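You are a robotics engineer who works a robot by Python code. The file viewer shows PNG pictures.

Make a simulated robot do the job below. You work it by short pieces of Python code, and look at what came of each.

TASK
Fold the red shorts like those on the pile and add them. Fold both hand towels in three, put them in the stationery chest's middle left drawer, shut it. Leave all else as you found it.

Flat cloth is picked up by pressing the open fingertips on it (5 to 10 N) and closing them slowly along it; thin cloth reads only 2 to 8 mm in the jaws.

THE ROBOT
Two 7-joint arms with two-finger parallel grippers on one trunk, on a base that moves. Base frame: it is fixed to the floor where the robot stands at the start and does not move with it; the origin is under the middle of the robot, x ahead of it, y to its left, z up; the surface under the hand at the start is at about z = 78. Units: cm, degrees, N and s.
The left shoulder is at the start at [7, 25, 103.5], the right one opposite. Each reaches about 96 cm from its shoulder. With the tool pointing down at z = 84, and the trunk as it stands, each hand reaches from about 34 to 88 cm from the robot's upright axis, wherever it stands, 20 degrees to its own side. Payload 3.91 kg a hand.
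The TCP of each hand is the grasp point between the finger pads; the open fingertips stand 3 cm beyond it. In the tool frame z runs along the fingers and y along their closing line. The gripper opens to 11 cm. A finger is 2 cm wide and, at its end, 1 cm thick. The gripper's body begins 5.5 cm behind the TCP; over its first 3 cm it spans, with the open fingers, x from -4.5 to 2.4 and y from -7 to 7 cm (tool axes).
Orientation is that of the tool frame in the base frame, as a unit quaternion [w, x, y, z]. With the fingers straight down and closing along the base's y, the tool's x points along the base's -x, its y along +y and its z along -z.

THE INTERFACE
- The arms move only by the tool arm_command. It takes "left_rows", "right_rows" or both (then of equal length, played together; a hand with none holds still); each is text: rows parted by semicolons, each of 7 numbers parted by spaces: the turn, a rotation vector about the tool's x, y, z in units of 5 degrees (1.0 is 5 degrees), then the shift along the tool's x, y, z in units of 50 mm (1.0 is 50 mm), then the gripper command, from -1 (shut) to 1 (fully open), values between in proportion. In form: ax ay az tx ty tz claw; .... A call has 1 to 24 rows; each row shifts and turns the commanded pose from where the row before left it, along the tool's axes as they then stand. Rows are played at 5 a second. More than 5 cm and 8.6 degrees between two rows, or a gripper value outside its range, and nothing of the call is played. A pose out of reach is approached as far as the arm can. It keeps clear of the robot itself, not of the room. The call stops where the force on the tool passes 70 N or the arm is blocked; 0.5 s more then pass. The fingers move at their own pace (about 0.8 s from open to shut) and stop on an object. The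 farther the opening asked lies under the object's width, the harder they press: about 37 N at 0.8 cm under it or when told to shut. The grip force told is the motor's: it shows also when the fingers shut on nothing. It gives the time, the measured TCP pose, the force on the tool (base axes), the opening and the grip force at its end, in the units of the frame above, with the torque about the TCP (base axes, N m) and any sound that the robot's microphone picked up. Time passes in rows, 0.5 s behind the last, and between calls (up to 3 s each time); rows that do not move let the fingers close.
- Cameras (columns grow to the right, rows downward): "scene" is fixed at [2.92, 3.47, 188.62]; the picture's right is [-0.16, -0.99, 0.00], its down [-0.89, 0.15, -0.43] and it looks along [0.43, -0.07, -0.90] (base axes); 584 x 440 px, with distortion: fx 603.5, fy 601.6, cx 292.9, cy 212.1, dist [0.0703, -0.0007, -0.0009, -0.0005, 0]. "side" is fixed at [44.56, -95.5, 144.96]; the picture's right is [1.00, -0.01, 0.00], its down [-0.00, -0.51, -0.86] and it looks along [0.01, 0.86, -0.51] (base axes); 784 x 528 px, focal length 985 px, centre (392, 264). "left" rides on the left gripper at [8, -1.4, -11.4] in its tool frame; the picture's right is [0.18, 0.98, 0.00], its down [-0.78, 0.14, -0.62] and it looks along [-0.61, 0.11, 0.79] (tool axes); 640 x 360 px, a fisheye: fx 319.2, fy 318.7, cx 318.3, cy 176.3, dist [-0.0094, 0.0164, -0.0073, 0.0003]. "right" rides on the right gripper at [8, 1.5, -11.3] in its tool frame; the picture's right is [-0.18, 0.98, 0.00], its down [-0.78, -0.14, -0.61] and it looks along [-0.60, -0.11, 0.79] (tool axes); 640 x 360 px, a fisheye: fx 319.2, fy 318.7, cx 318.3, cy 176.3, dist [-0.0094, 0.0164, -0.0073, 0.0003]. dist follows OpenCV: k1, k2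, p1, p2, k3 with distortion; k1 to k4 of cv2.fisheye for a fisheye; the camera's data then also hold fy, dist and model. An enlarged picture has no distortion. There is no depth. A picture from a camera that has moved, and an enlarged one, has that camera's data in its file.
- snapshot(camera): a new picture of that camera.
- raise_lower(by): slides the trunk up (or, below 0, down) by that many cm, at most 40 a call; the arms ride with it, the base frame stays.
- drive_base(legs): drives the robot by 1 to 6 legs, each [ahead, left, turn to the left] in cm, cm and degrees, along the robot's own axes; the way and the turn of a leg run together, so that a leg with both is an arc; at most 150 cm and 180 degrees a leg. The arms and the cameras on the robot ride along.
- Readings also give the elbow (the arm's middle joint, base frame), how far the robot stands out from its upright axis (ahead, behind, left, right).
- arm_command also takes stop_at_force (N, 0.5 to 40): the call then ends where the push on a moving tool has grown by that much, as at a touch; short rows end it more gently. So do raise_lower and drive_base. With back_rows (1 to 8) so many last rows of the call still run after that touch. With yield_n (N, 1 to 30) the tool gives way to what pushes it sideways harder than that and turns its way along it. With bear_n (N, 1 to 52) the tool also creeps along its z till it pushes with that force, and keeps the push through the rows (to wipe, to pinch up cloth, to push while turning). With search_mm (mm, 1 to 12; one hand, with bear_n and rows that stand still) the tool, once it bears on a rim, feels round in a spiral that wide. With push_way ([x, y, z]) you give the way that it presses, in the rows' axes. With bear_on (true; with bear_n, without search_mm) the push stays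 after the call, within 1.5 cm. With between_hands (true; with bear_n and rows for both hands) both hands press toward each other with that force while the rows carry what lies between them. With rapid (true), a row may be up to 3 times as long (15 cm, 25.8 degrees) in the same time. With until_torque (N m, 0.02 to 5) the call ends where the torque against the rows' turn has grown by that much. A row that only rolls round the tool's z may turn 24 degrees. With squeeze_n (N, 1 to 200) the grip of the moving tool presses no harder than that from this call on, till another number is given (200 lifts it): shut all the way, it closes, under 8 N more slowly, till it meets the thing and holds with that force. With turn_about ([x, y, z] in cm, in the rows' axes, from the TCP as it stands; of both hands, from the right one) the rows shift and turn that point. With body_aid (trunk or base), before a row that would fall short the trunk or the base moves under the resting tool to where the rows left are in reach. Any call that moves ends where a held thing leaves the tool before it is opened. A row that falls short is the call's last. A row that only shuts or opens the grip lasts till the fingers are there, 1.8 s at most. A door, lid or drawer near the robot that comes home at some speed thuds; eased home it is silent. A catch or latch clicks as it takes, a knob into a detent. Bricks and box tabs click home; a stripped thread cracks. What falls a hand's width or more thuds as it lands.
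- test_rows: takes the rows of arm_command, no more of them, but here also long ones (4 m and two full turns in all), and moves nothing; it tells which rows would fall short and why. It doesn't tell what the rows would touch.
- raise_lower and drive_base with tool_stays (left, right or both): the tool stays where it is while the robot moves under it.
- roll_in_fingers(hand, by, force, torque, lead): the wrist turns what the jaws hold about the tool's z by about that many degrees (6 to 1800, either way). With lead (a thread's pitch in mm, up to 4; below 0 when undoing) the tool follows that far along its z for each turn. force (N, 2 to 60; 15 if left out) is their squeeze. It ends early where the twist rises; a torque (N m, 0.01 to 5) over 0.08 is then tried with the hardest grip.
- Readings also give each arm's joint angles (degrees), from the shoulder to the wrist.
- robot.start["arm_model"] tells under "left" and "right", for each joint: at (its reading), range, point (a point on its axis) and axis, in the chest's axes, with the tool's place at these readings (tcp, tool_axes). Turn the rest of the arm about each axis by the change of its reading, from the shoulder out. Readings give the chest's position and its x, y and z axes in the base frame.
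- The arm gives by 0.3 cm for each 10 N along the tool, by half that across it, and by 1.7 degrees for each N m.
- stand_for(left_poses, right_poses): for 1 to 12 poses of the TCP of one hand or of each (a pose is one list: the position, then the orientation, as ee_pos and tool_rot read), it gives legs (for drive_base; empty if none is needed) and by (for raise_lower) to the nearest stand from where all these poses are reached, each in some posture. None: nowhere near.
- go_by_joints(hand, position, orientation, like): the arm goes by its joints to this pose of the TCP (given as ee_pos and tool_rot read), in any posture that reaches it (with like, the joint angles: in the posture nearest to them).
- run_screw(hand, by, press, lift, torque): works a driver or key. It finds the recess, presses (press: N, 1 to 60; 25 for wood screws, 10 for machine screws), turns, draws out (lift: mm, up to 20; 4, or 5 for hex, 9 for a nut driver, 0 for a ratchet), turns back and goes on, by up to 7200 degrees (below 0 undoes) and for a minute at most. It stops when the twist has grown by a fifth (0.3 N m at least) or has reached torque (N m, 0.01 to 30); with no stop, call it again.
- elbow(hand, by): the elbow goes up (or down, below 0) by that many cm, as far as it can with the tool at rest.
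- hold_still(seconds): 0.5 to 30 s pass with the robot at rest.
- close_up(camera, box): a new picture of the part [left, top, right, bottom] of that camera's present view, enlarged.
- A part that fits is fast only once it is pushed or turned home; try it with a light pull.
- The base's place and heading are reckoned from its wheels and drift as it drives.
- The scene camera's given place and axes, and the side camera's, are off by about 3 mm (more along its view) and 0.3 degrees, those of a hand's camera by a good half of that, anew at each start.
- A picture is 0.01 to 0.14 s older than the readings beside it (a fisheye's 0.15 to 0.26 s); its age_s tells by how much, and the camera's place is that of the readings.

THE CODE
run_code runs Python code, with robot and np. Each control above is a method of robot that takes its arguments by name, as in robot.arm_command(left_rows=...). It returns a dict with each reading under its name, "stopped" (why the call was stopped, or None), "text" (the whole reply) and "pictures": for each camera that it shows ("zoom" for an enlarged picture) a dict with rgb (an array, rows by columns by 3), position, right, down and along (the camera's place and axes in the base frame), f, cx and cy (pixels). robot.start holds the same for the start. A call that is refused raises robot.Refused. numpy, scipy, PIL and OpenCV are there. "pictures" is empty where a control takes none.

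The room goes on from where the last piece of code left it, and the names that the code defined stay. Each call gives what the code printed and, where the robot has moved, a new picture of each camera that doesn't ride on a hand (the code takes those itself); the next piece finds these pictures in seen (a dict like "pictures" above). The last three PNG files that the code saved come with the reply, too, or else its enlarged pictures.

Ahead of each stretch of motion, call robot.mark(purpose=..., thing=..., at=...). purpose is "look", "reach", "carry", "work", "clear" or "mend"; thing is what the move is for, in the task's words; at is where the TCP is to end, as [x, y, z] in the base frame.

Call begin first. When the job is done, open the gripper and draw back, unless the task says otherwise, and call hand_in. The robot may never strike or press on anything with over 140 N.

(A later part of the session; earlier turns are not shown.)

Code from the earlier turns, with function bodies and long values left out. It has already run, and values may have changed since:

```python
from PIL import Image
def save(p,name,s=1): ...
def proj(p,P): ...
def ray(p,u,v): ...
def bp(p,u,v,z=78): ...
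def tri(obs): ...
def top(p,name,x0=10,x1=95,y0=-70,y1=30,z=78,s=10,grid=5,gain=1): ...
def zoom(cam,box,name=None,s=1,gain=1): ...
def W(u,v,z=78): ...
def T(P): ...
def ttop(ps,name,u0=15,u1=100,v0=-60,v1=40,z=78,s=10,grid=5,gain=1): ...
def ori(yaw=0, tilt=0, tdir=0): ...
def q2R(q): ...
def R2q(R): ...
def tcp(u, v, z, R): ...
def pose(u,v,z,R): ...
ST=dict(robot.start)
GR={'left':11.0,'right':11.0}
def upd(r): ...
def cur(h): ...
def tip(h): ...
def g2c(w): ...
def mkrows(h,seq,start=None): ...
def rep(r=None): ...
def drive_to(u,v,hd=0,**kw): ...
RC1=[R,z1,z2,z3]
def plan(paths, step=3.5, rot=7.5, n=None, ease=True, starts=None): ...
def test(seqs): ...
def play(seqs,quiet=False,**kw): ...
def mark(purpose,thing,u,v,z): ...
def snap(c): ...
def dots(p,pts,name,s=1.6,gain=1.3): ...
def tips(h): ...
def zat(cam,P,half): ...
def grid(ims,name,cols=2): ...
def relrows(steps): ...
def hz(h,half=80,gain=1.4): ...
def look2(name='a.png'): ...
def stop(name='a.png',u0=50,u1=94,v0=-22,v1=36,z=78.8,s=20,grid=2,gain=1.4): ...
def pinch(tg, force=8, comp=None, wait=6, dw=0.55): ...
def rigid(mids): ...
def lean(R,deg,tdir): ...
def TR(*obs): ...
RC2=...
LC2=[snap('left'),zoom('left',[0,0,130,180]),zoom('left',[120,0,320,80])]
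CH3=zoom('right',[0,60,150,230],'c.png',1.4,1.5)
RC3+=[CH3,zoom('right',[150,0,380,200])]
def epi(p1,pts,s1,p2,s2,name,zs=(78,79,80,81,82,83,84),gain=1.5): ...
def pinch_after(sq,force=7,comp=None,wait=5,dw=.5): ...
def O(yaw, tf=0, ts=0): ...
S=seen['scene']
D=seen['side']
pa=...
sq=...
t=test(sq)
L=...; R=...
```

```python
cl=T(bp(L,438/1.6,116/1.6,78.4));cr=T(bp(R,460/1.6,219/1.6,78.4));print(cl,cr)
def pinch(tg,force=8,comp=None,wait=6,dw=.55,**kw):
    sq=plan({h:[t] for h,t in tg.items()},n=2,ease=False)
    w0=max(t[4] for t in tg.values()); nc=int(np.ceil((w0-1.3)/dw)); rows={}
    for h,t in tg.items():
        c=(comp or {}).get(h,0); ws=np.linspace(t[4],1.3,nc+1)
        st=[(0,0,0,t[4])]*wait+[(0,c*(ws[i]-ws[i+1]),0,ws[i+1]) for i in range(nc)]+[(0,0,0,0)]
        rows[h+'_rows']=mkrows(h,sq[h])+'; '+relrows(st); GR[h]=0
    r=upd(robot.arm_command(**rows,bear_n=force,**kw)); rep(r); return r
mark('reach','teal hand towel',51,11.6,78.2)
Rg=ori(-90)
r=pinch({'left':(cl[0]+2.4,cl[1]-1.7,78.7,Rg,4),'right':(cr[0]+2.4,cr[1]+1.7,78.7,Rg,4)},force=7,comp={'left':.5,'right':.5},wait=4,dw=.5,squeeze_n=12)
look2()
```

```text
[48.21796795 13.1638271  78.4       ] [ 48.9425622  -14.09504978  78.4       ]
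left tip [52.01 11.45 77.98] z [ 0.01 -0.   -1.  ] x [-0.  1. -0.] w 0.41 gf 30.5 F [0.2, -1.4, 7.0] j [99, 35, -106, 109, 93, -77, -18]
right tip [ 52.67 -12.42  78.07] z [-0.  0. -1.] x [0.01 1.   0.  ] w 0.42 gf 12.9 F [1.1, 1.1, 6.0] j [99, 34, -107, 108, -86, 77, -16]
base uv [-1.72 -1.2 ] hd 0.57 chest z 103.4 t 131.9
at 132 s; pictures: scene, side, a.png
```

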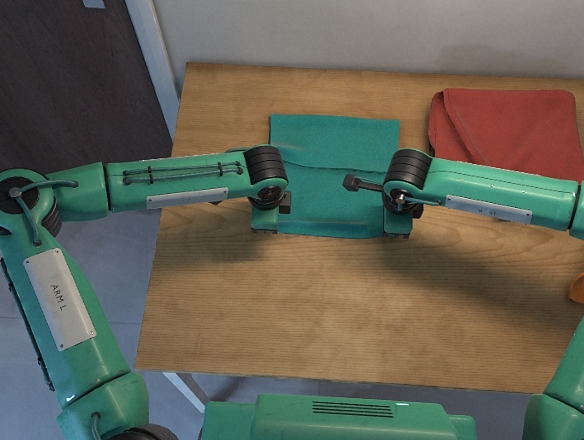

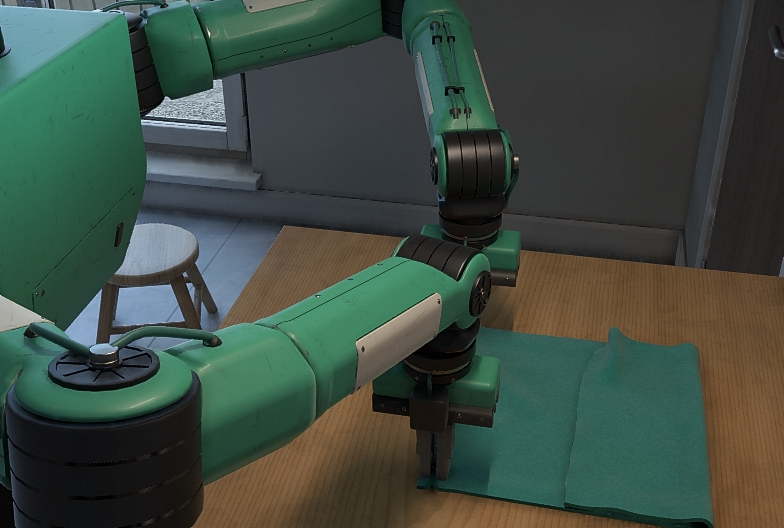

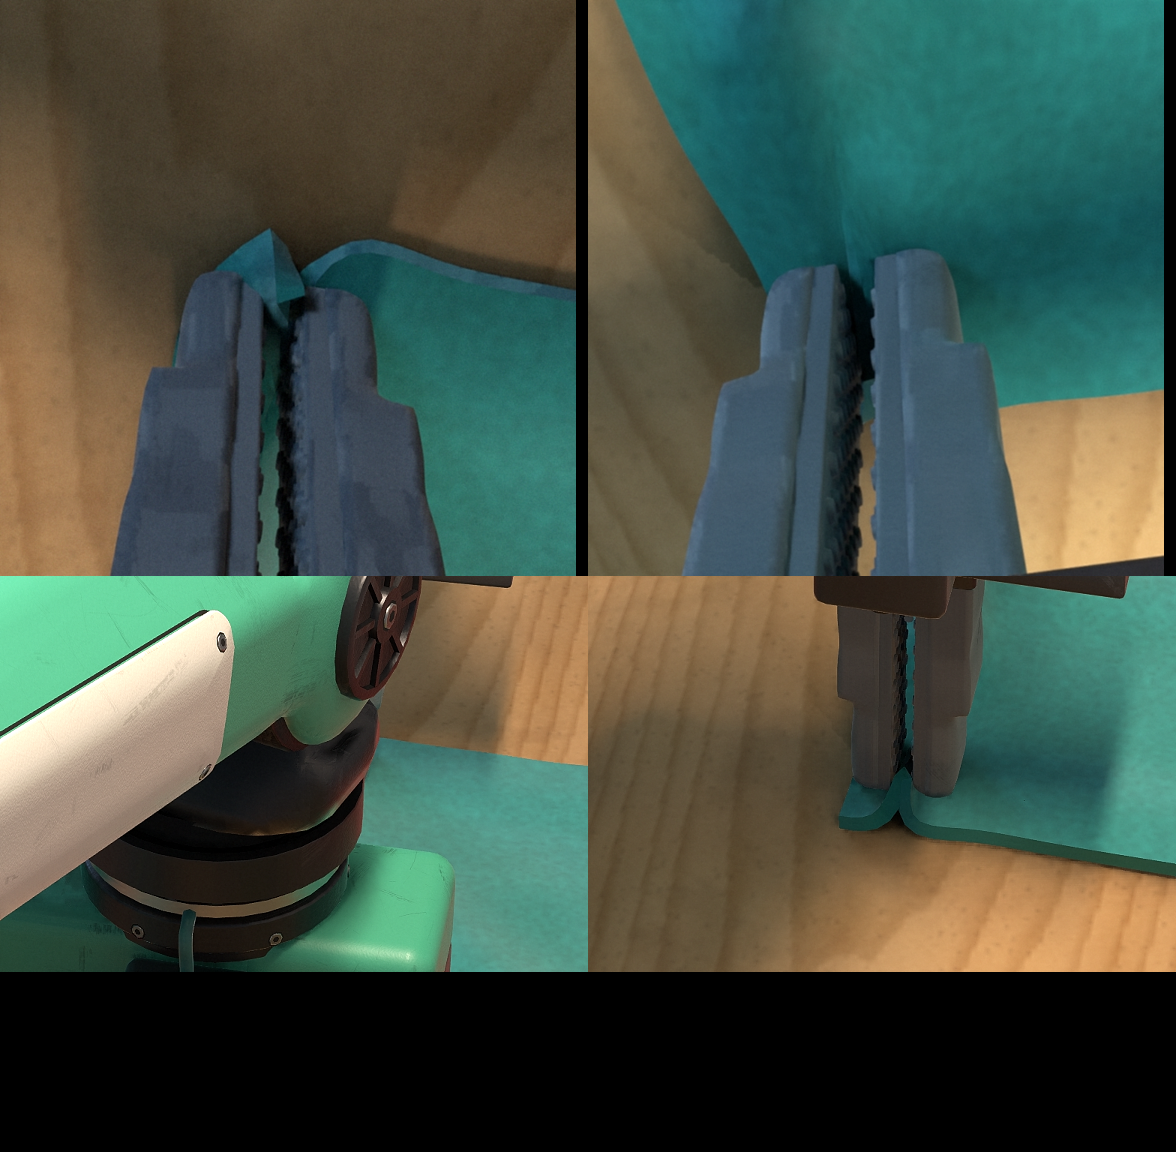

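```python
mark('work','teal hand towel',74.2,11.4,80.8)
def pair(pts,dl,dr,w=0):
    return {'left':[(u+dl[0],dl[1],z,O(-90,tf),ww) for u,z,tf,ww in pts],'right':[(u+dr[0],dr[1],z,O(-90,tf),ww) for u,z,tf,ww in pts]}
sq=plan(pair([(54.3,82.8,0,0),(59.7,87.3,-2,0),(65.5,88.2,-4,0),(71.2,85.2,-7,0),(74.0,81.0,-8,0)],(0,11.35),(.65,-12.35)),step=2.0)
t=test(sq)
if 'every row' in t['text']:
    r=play(sq)
    stop('a.png',54,88,-20,20,79,22)
    zd=zoom('side',[480,260,760,528],'b.png',1.3,1.4)
```

```text
17 rows: every row is in reach
left tip [73.96 11.34 80.51] z [-0.14 -0.   -0.99] x [ 0.  1. -0.] w 0.45 gf 12.6 F [-0.2, -0.3, -0.2] j [94, 11, -102, 46, 105, -91, -57]
right tip [ 74.69 -12.27  80.61] z [-0.14 -0.   -0.99] x [ 0.  1. -0.] w 0.39 gf 11.5 F [-0.2, 0.3, 0.1] j [94, 10, -102, 44, -75, 91, -56]
base uv [-1.73 -1.21] hd 0.57 chest z 103.42 t 135.8
at 136 s; pictures: scene, side, a.png, b.png
```

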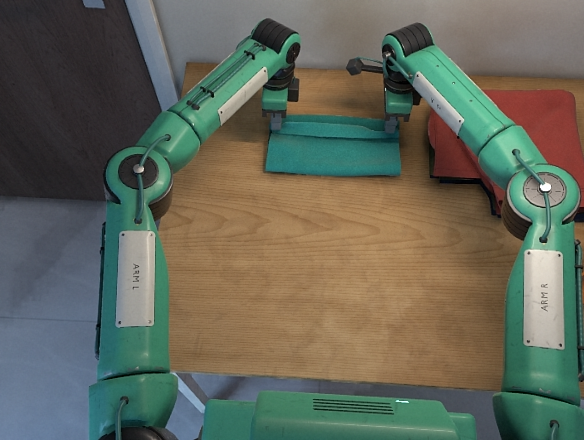

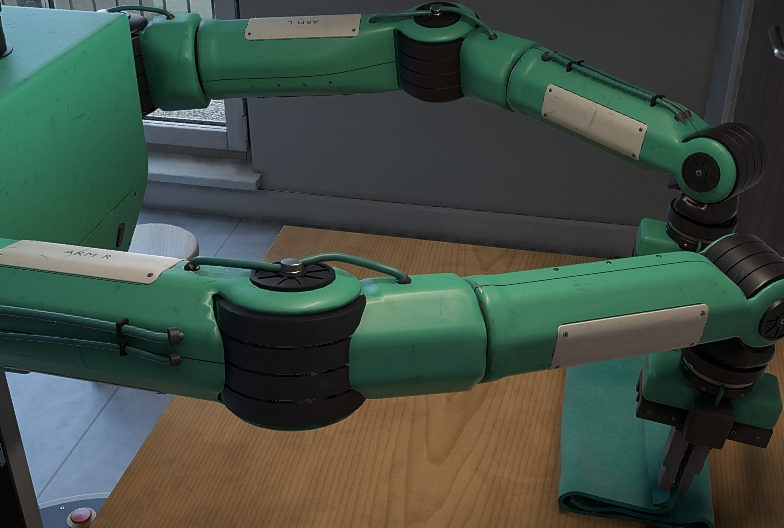

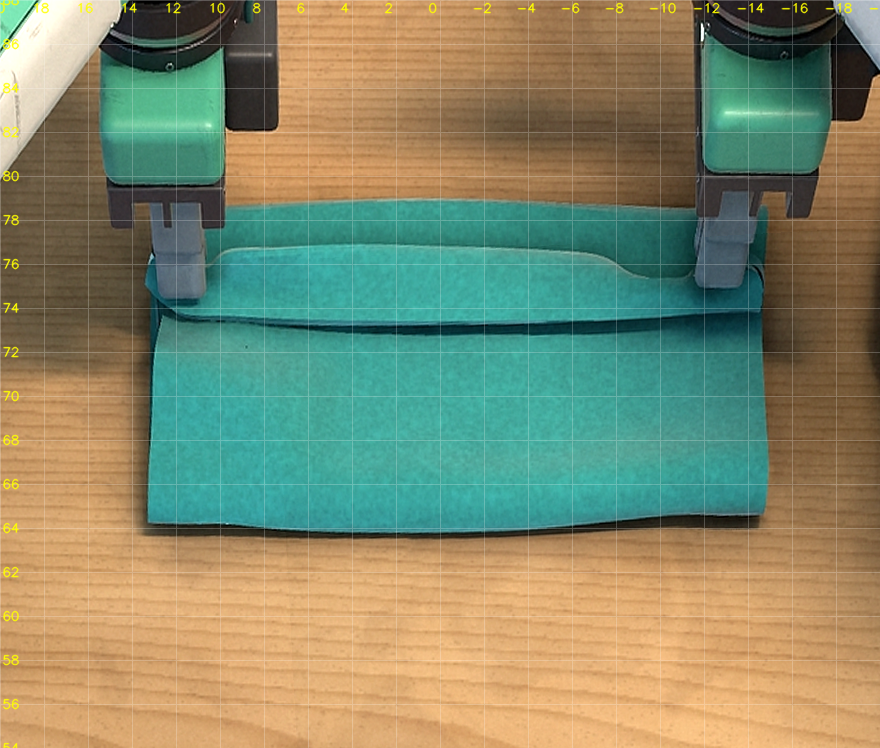

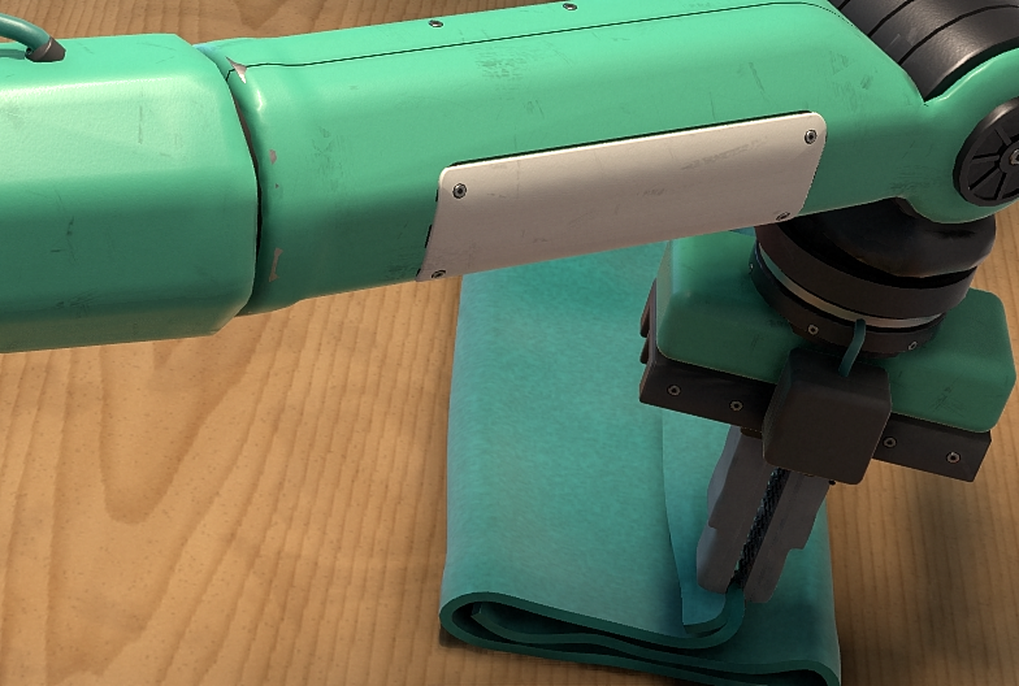

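```python
mark('clear','teal hand towel',81,11.4,85)
sq=plan(pair([(73.8,80.7,-2,5),(74.3,80.5,12,5),(77.5,80.55,18,5),(81.0,80.4,18,5),(82,85,18,5)],(0,11.35),(.65,-12.35)),step=1.4,rot=4)
t=test(sq)
if 'every row' in t['text']:
    r=play(sq)
    stop('a.png',54,88,-20,20,79,22)
    zd=zoom('side',[480,260,760,528],'b.png',1.3,1.4)
    L=snap('left');R=snap('right'); grid([dots(L,[],None),dots(R,[],None)],'c.png',1)
```

```text
15 rows: every row is in reach
left tip [82.05 11.38 85.09] z [ 0.3   0.01 -0.95] x [-0.    1.    0.01] w 4.95 gf 0.1 F [-0.2, 0.3, 0.1] j [98, 14, -103, 53, 92, -72, -51]
right tip [ 82.65 -12.28  85.01] z [ 0.31 -0.   -0.95] x [-0.01  1.   -0.  ] w 4.99 gf 0.0 F [0.0, -0.2, -0.1] j [98, 13, -103, 52, -89, 72, -50]
base uv [-1.73 -1.21] hd 0.57 chest z 103.36 t 139.2
at 139 s; pictures: scene, side, a.png, b.png, c.png
```

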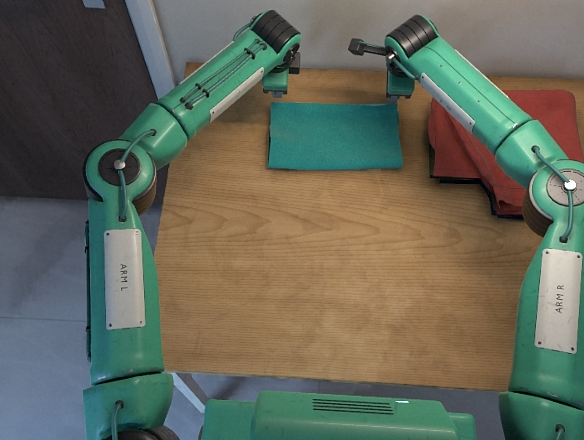

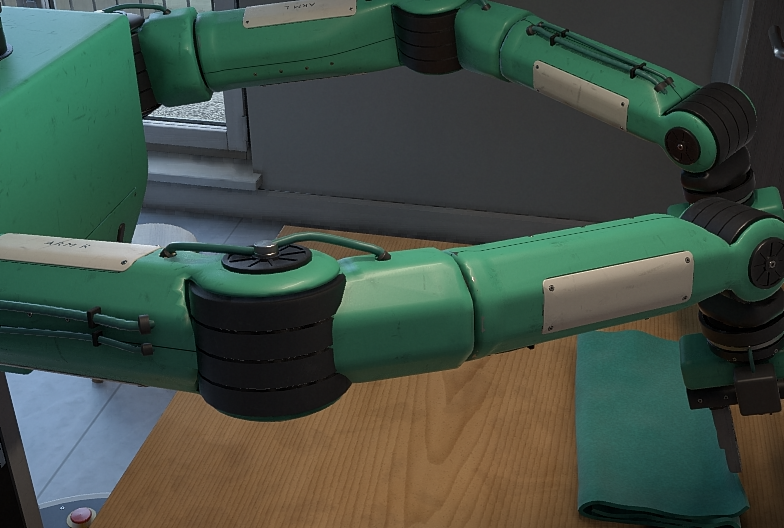

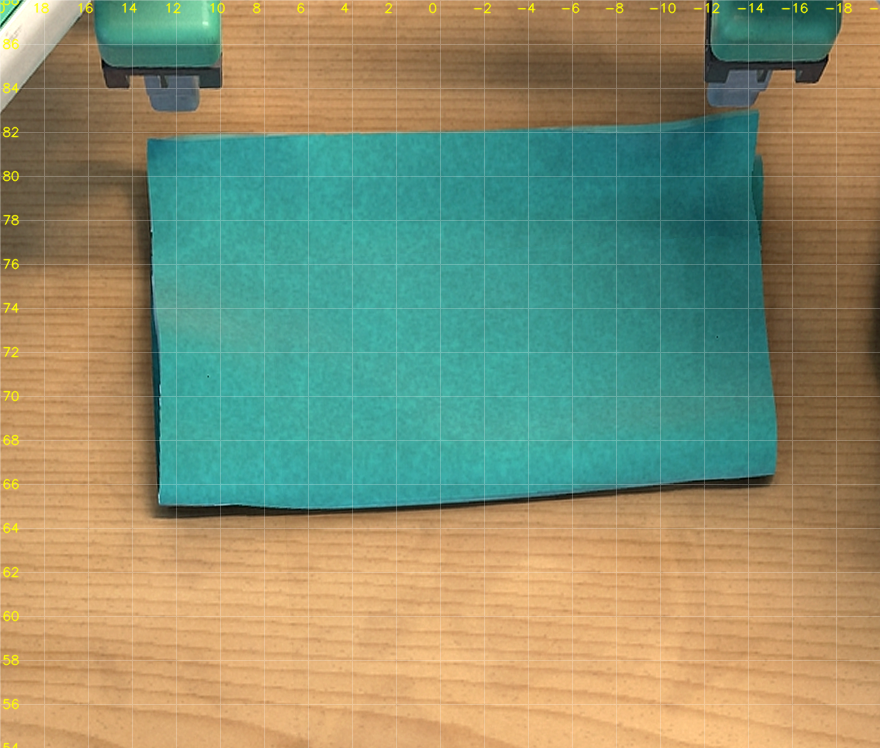

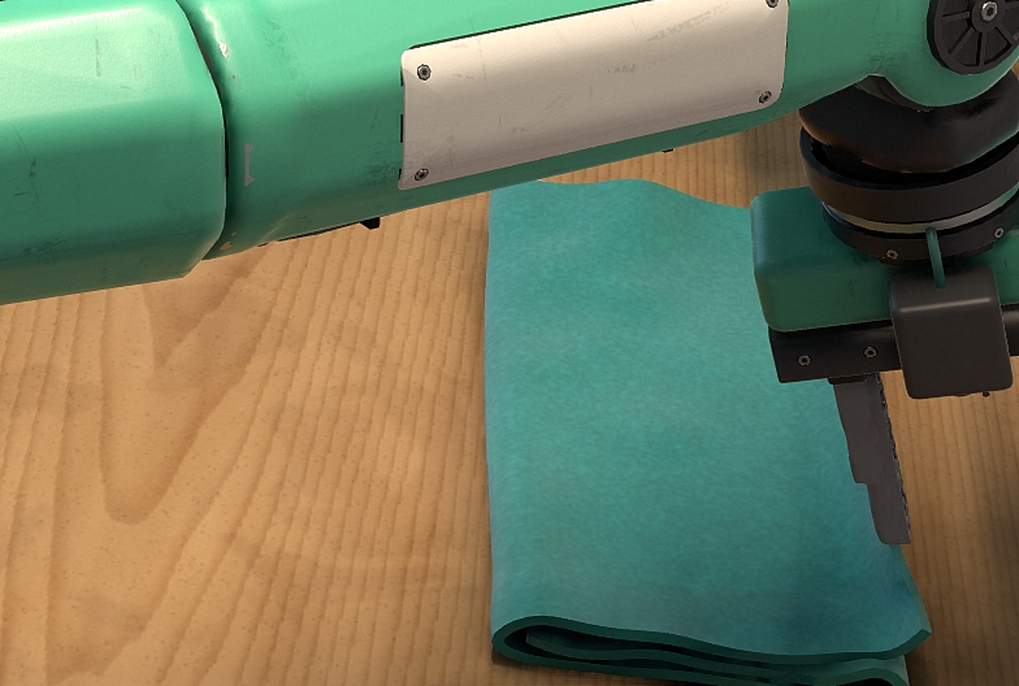

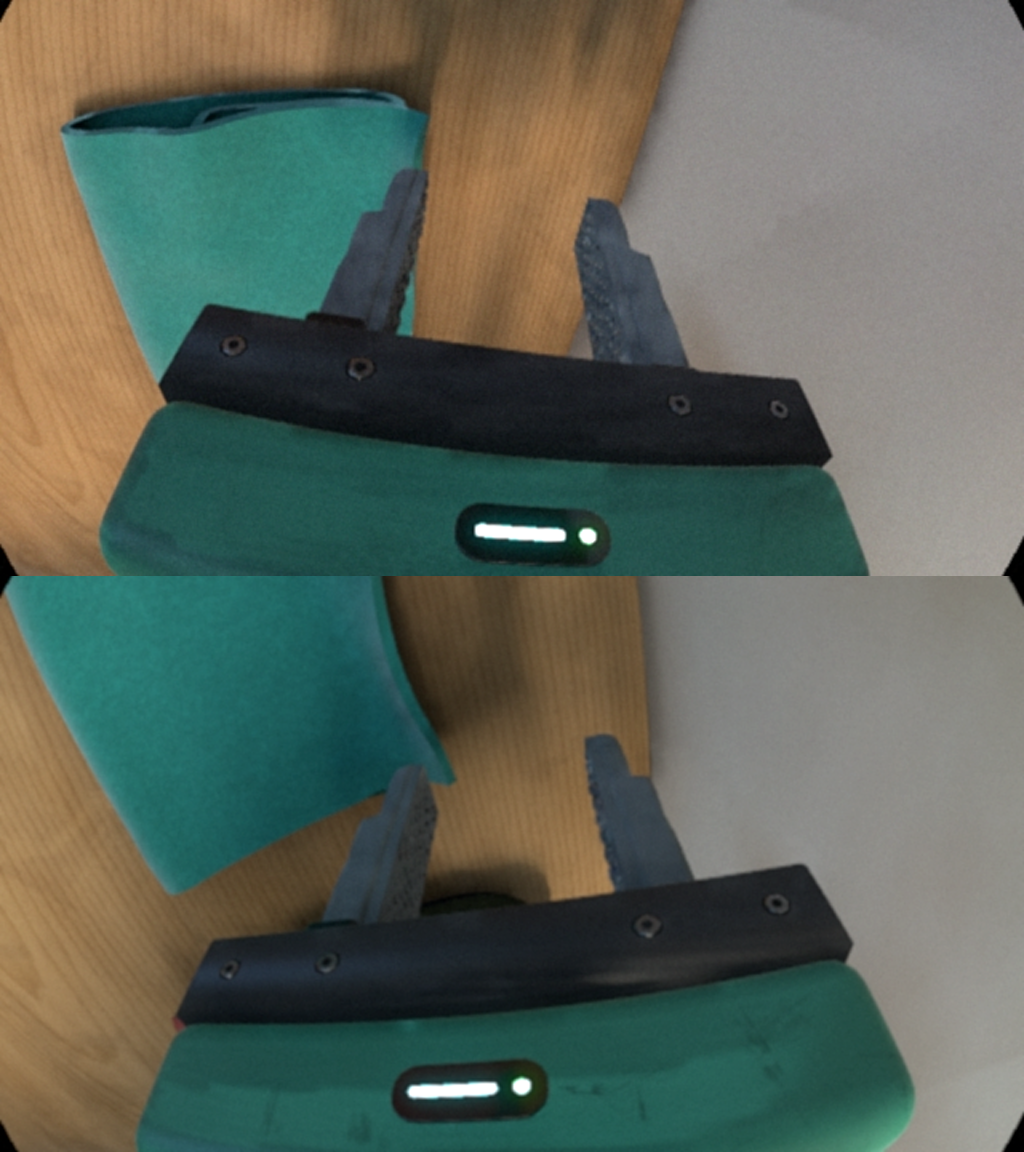

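```python
ims=[]
for ps in ([RC3[0],RC3[2]],[RC2[3]],[RC1[0],RC1[2]],[LC2[0],LC2[1]]):
    ttop(ps,'t.png',22,58,-70,-42,80,20,2,1.5); ims.append(np.array(Image.open('t.png')))
grid(ims[:2],'a.png');grid(ims[2:],'b.png')
q=dict(RC3[2]);q['rgb']=np.clip(np.asarray(q['rgb'])*1.4,0,255);save(q,'c.png',1.6)
```

```text
at 139 s; pictures: a.png, b.png, c.png
```

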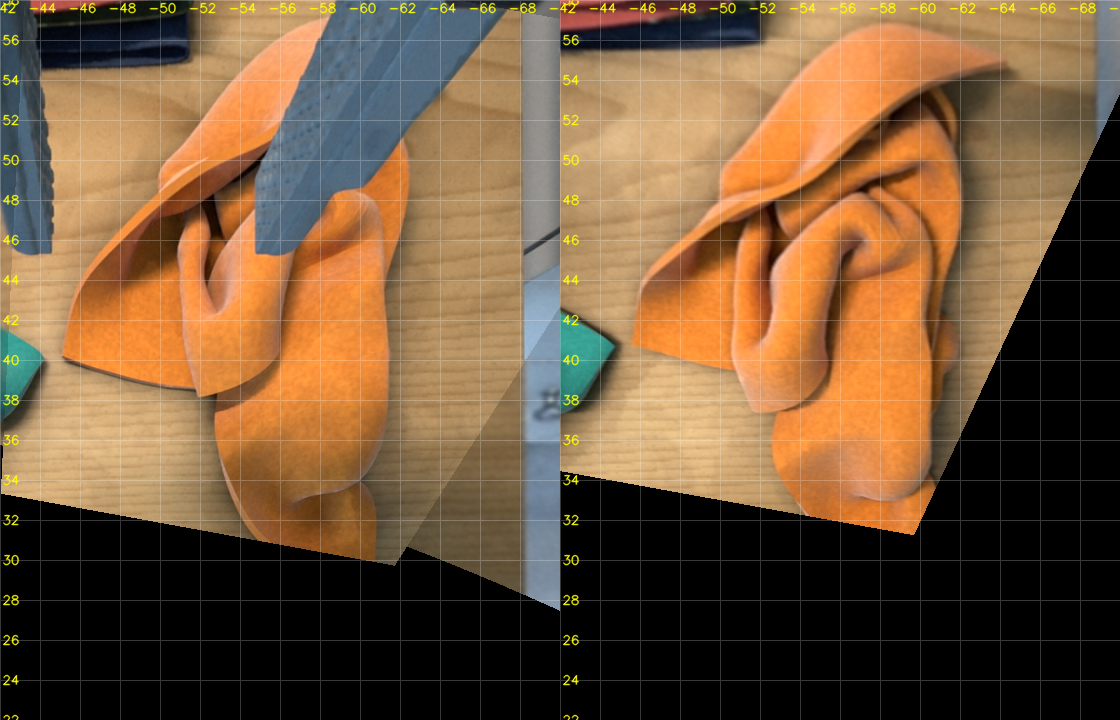

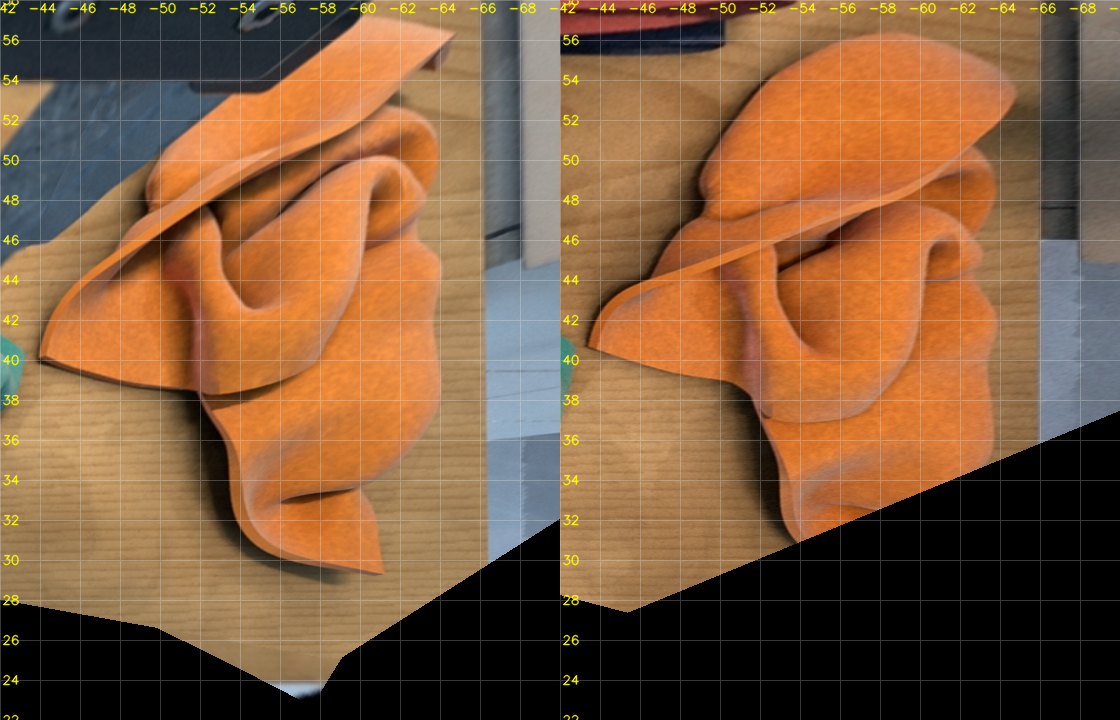

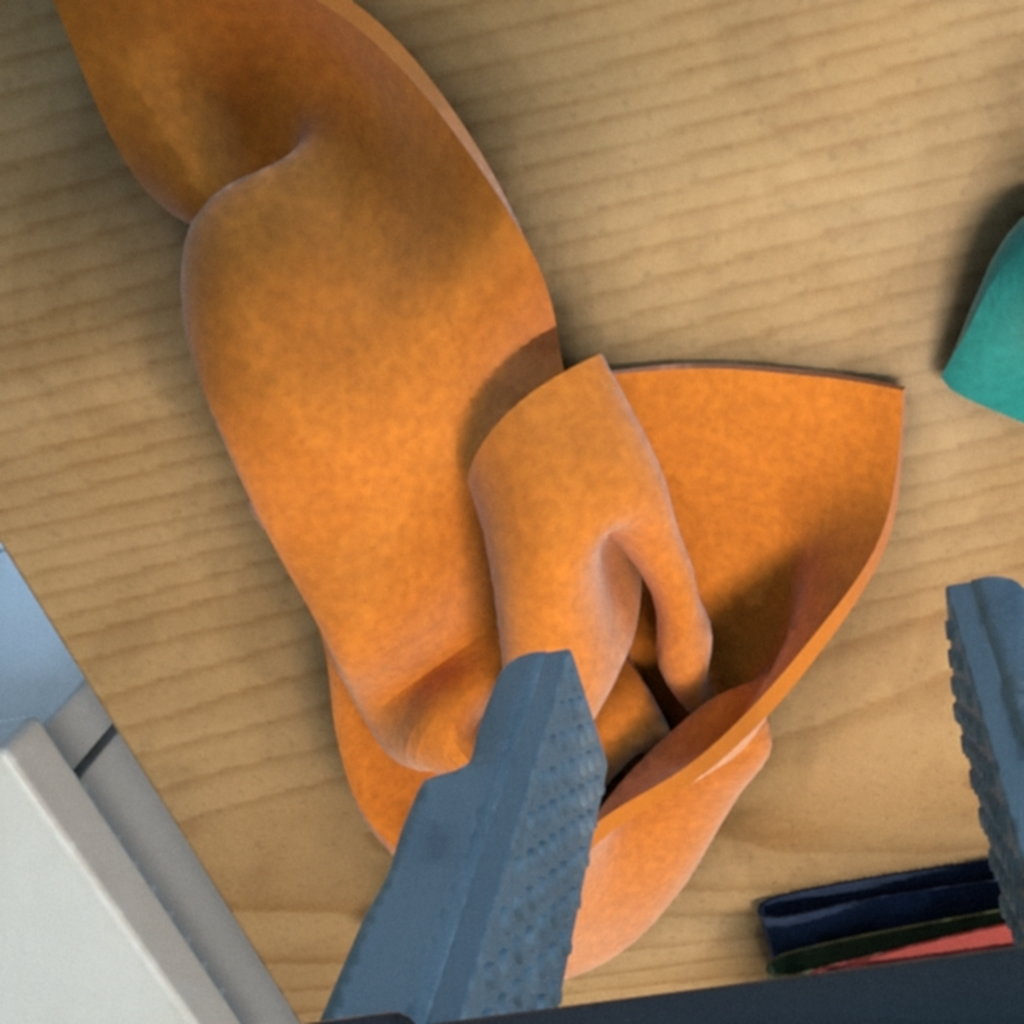

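```python
mark('reach','orange hand towel',54,-62,79)
sq=plan({'left':[(68,7,91,O(-60,8),4.5),(45.5,1.5,92,O(0),4.2)],'right':[(73,-16,91,O(-65,8),4.5),(59,-19,92,O(-20),4.2)]},step=3.6)
t=test(sq)
if 'every row' in t['text']:
    r=play(sq,quiet=True)
    r=drive_to(-6,-45,0)
    LO=[snap('left'),zoom('left',[120,0,420,220],'a.png',1.5,1.4)];RO=[snap('right'),zoom('right',[200,0,500,220],'b.png',1.5,1.4)]
```

```text
14 rows: every row is in reach
left tip [ 41.38 -42.08  91.82] z [ 0.   -0.01 -1.  ] x [-1.    0.01 -0.  ] w 4.35 gf 0.0 F [0.6, -0.1, -0.3] j [116, 23, -102, 112, 112, -80, 84]
right tip [ 54.53 -62.82  92.  ] z [-0.  0. -1.] x [-0.93  0.36  0.  ] w 4.39 gf 0.0 F [-0.2, 0.2, 0.1] j [108, 38, -99, 96, -76, 91, -102]
base uv [ -5.41 -44.25] hd -0.33 chest z 103.39 t 145.2
at 145 s; pictures: scene, side, a.png, b.png
```

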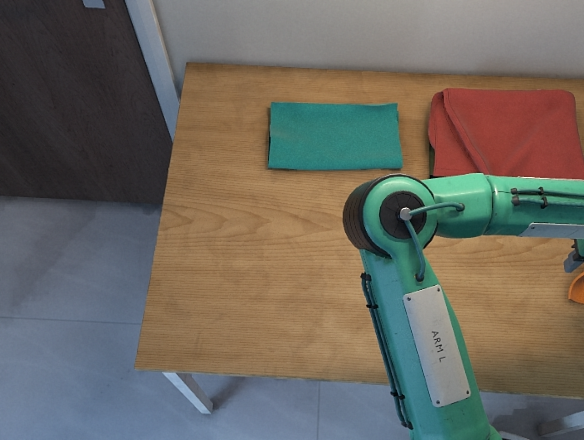

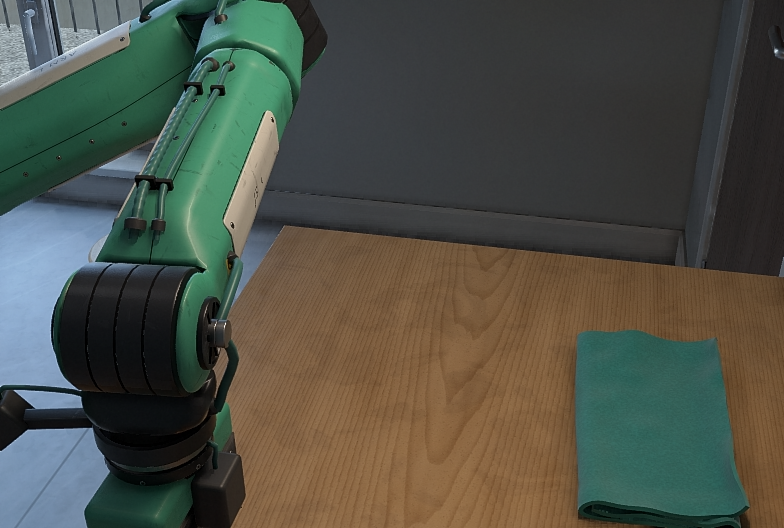

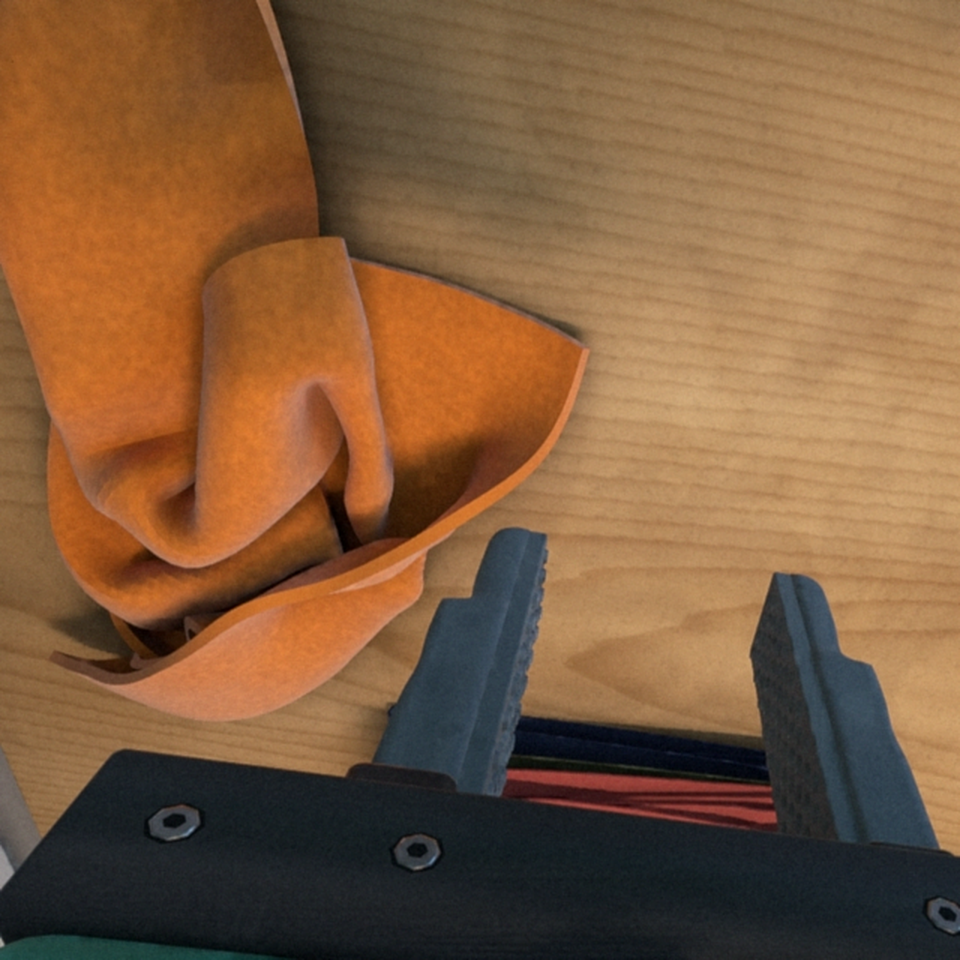

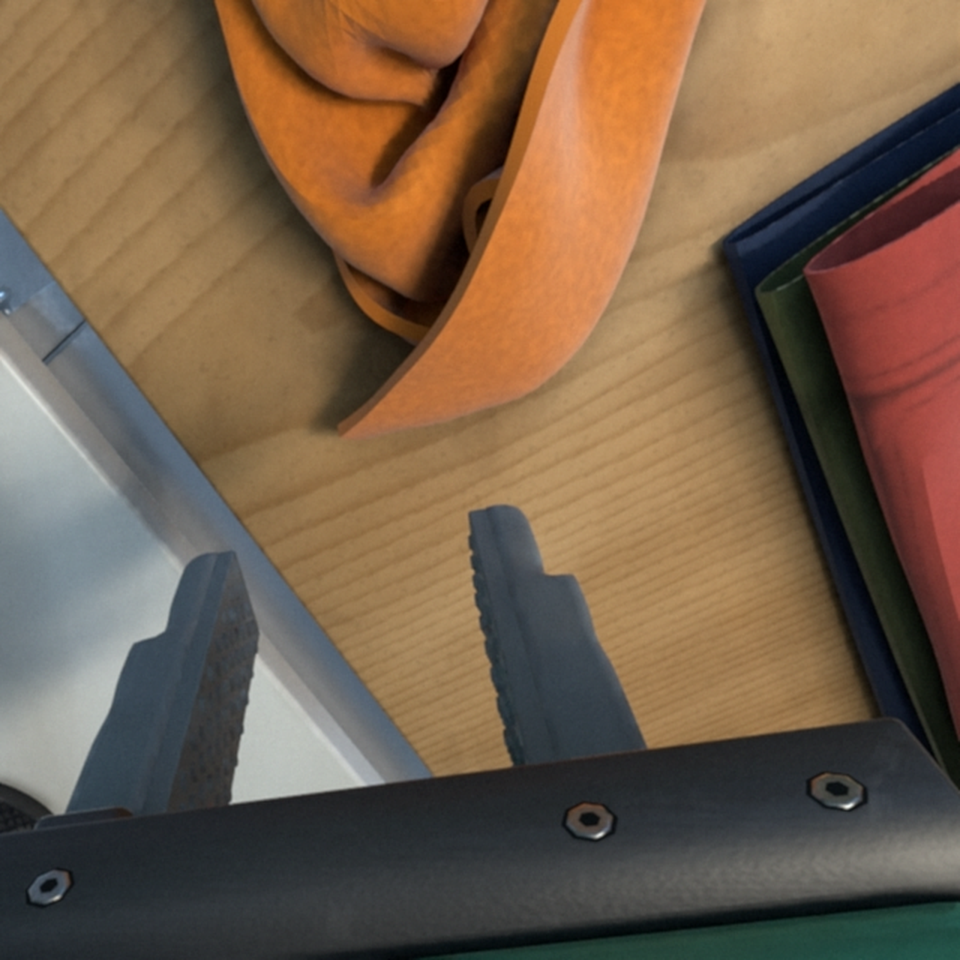

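```python
a,b=LO[1],RO[1]
TR((a,52,655,1.5),(b,342,430,1.5))
print('F',[np.round(T(bp(a,x/1.5,y/1.5,78.4)),1) for x,y in[(587,348),(480,298),(360,260)]])
def curve3(p1,c1,s1,p2,c2,s2):
    c2=np.array(c2,float); t=np.linspace(0,len(c2)-1,300); C=np.stack([np.interp(t,range(len(c2)),c2[:,i]) for i in(0,1)],1)
    for x,y in c1:
        best=min(((tri([(p1,x/s1,y/s1),(p2,c[0]/s2,c[1]/s2)])) for c in C),key=lambda r:r[1][0])
        print((x,y),np.round(T(best[0]),1),round(best[1][0],2))
print('rim');curve3(b,[(380,395),(415,350),(445,305),(475,255),(500,190),(530,90)],1.5,a,[(52,655),(80,668),(120,680),(150,672),(185,655),(225,620),(270,598),(350,580),(430,540)],1.5)
print('foot');curve3(b,[(400,430),(460,417),(520,397),(570,360)],1.5,a,[(52,660),(100,682),(150,705),(200,720),(250,719),(300,695),(350,660),(420,595)],1.5)
print([np.round(T(bp(b,x/1.5,y/1.5,78.4)),1) for x,y in[(400,430),(460,417),(520,397),(570,360),(415,343),(375,320),(340,270)]])
```

```text
[ 55.03 -64.01  80.01] [0.23 0.23]
F [array([ 40.5, -44.7,  78.4]), array([ 39.6, -48.2,  78.4]), array([ 39.1, -51.8,  78.4])]
rim
(380, 395) [ 54.6 -62.1  80.9] 0.0
(415, 350) [ 53.7 -60.5  82.2] 0.0
(445, 305) [ 53.  -59.2  82.7] 0.0
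(475, 255) [ 52.8 -58.   80.7] 0.0
(500, 190) [ 52.1 -56.6  78.6] 0.0
(530, 90) [ 50.1 -55.3  81.8] 0.0
foot
(400, 430) [ 56.2 -62.3  79.9] 0.0
(460, 417) [ 56.8 -60.4  80.2] 0.0
(520, 397) [ 57.3 -58.5  79.9] 0.0
(570, 360) [ 57.9 -56.6  77.6] 0.0
[array([ 56.7, -62.5,  78.4]), array([ 57.4, -60.5,  78.4]), array([ 57.8, -58.5,  78.4]), array([ 57.6, -56.6,  78.4]), array([ 54.5, -60.7,  78.4]), array([ 53.3, -61.4,  78.4]), array([ 51.5, -61.6,  78.4])]
at 145 s; pictures: none, as the robot has not moved
```

```python
print('chest corner');TR((CH3,838,507,1.4),(RC1[2],357,673,1.5))
print('top-left knob');TR((CH3,526,440,1.4),(RC1[2],197,577,1.5))
RG=O(-90,0,30); RF=ori(-14)
sq=plan({'left':[(41.3,-45.5,87,ori(-8),4),(41.3,-47.3,83,RF,4)],'right':[(55.8,-66,87.5,O(-60,0,18),4.8),(56.0,-64.3,82.8,RG,4.8)]},step=2.2)
t=test(sq)
if 'every row' in t['text']:
    r=play(sq)
    zL=zoom('left',[180,0,460,220],'a.png',1.5,1.4);zR=zoom('right',[200,0,440,220],'b.png',1.5,1.4)
```

```text
chest corner
[ 45.64 -71.8   79.76] [0.04 0.04]
top-left knob
[ 44.54 -97.43  67.15] [0.04 0.04]
12 rows: every row is in reach
left tip [ 41.24 -47.3   83.01] z [-0.  0. -1.] x [-0.97  0.24  0.  ] w 4.05 gf 0.1 F [-0.1, 0.2, 0.3] j [108, 14, -106, 108, 103, -74, 76]
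right tip [ 56.   -64.32  82.84] z [ 0.    0.5  -0.86] x [-0.    0.86  0.5 ] w 4.69 gf 0.1 F [0.1, -0.1, 0.0] j [95, 51, -99, 96, -64, 65, -52]
base uv [ -5.41 -44.27] hd -0.33 chest z 103.4 t 148.7
at 149 s; pictures: scene, side, a.png, b.png
```

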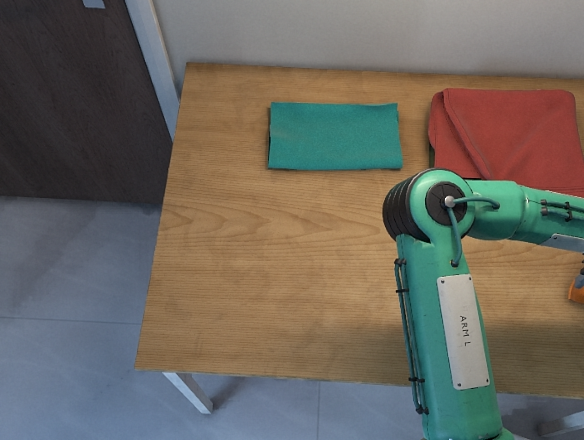

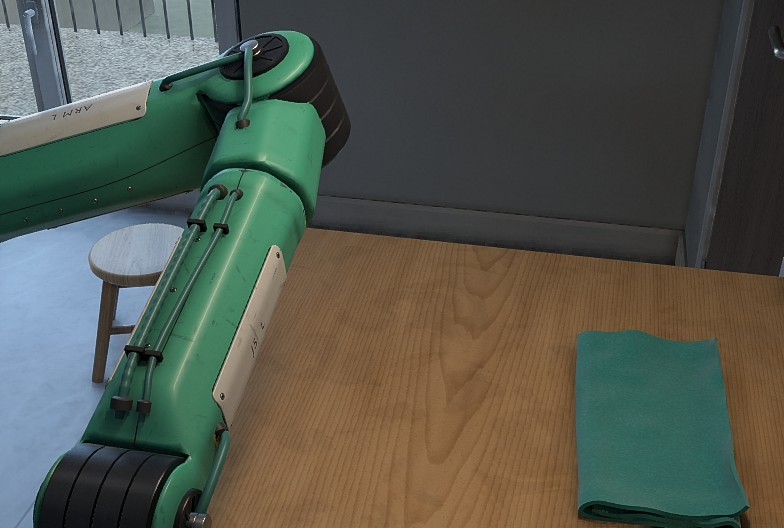

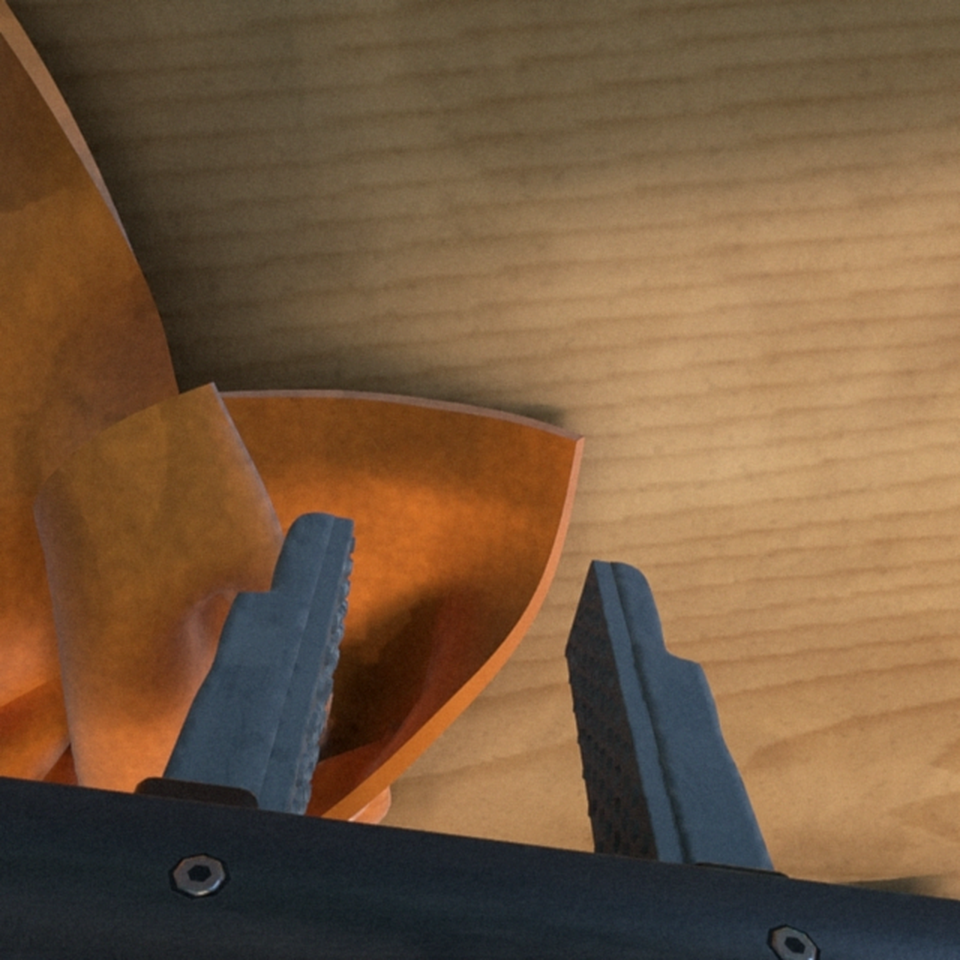

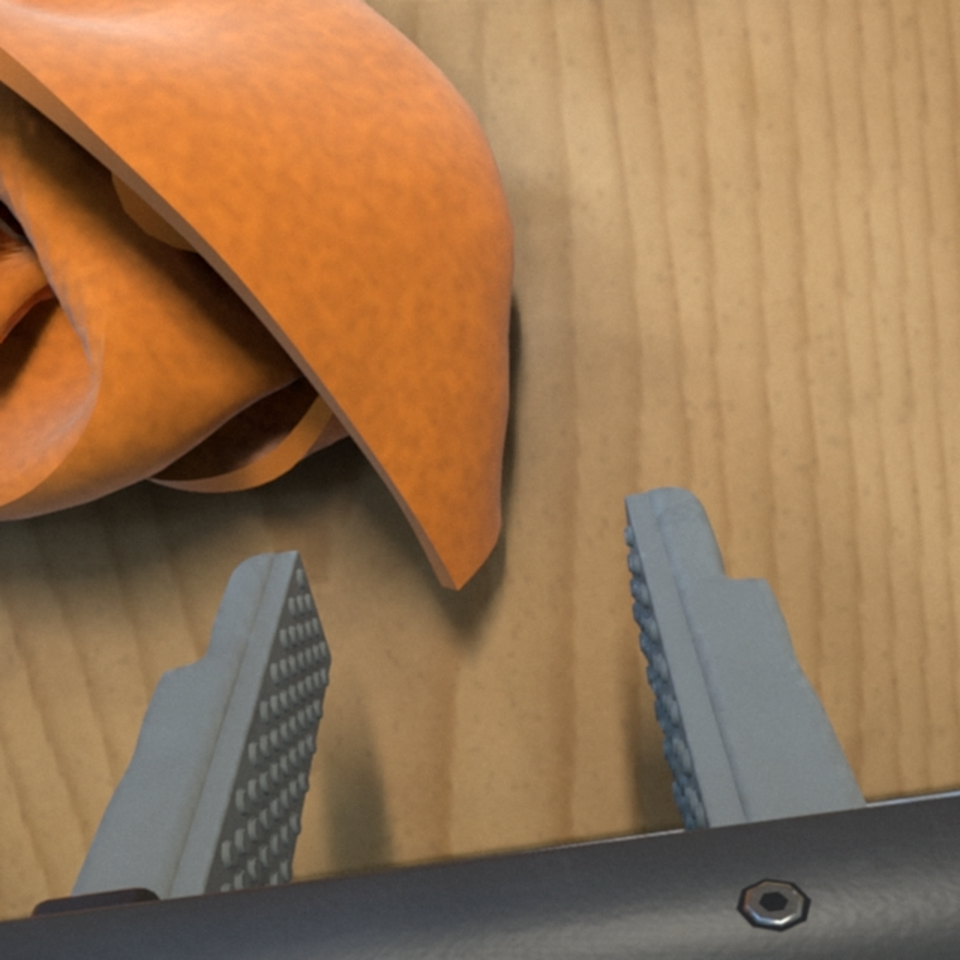

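```python
b=RO[1]
print('G');TR((zR,455,589,1.5),(b,342,432,1.5))
print('rim');curve3(zR,[(420,545),(385,480),(340,415),(290,355)],1.5,b,[(340,430),(380,392),(415,347),(445,303),(475,250),(500,180),(530,90)],1.5)
print('foot');curve3(zR,[(499,530),(503,450),(510,380)],1.5,b,[(342,435),(400,430),(460,417),(520,397),(570,360)],1.5)
print('loop');curve3(zR,[(325,425),(285,465),(240,488)],1.5,b,[(415,343),(390,330),(365,308),(345,275),(335,255)],1.5)
print('F');TR((zL,583,438,1.5),(LO[1],587,348,1.5))
print([np.round(T(bp(zL,x/1.5,y/1.5,78.5)),1) for x,y in[(583,438),(480,412),(340,395)]])
```

```text
G
[ 55.45 -64.04  79.34] [0. 0.]
rim
(420, 545) [ 55.  -63.2  80. ] 0.0
(385, 480) [ 54.7 -62.   80.4] 0.0
(340, 415) [ 54.1 -60.9  80.9] 0.0
(290, 355) [ 53.6 -60.   81.5] 0.0
foot
(499, 530) [ 56.4 -63.1  78.5] 0.0
(503, 450) [ 56.7 -61.7  79.2] 0.0
(510, 380) [ 57.  -60.6  79.4] 0.0
loop
(325, 425) [ 53.7 -60.9  79.9] 0.0
(285, 465) [ 52.8 -61.4  79.5] 0.0
(240, 488) [ 51.7 -61.5  78.9] 0.0
F
[ 40.67 -44.77  77.81] [0.04 0.04]
[array([ 40.4, -44.9,  78.5]), array([ 39.7, -47. ,  78.5]), array([ 39.2, -49.9,  78.5])]
at 149 s; pictures: none, as the robot has not moved
```

```python
sq=plan({'left':[(41.2,-47.3,81.5,RF,4),(41.2,-47.3,80,RF,4),(41.2,-47.3,79.5,RF,4),(41.2,-47.3,79.3,RF,4)],'right':[(55.9,-63.4,80.5,RG,4.5),(55.9,-62.5,78.55,RG,4.4),(55.8,-62.3,78.5,RG,2.8),(55.7,-61.9,78.5,RG,1.3)]},step=.9)
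n=len(sq['right']); sq['right']=sq['right'][:-1]+[(sq['right'][-1][0],RG,2.0),(sq['right'][-1][0],RG,1.3),(sq['right'][-1][0],RG,0),(sq['right'][-1][0],RG,0)]; sq['left']+=[sq['left'][-1]]*3
print([round(s[2],1) for s in sq['right']])
```

```text
[4.7, 4.6, 4.5, 4.5, 4.4, 4.4, 2.5, 2.0, 1.3, 0, 0]
at 149 s; pictures: none, as the robot has not moved
```

```python
q=sq['right']; q.insert(6,(q[5][0],RG,3.5)); sq['left'].append(sq['left'][-1])
r=play(sq)
zR=zoom('right',[200,0,440,220],'b.png',1.5,1.4)
if ST['right_gripper_width']>0.1:
    r=pinch({'left':(41.2,-47.3,78.6,RF,4)},force=7,wait=3,dw=.5)
zL=zoom('left',[180,0,460,220],'a.png',1.5,1.4)
```

```text
left tip [ 41.25 -47.27  79.29] z [ 0. -0. -1.] x [-0.97  0.24 -0.  ] w 4.05 gf 0.1 F [-0.2, 0.0, 0.0] j [105, 14, -109, 109, 99, -71, 78]
right tip [ 55.7  -61.96  78.47] z [-0.01  0.5  -0.87] x [-0.    0.87  0.5 ] w 0.43 gf 12.5 F [-0.1, 0.0, 0.3] j [92, 48, -101, 96, -67, 60, -51]
base uv [ -5.41 -44.27] hd -0.33 chest z 103.41 t 153.8
left tip [ 41.21 -47.37  78.06] z [ 0.01 -0.   -1.  ] x [-0.97  0.25 -0.01] w 0.44 gf 31.1 F [0.0, -1.6, 6.3] j [104, 13, -110, 109, 98, -70, 78]
right tip [ 55.63 -61.97  78.49] z [-0.    0.5  -0.87] x [-0.    0.87  0.5 ] w 0.43 gf 13.2 F [-0.1, 0.1, 0.2] j [92, 48, -101, 96, -67, 60, -51]
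base uv [ -5.41 -44.27] hd -0.33 chest z 103.41 t 163.2
at 163 s; pictures: scene, side, b.png, a.png
```

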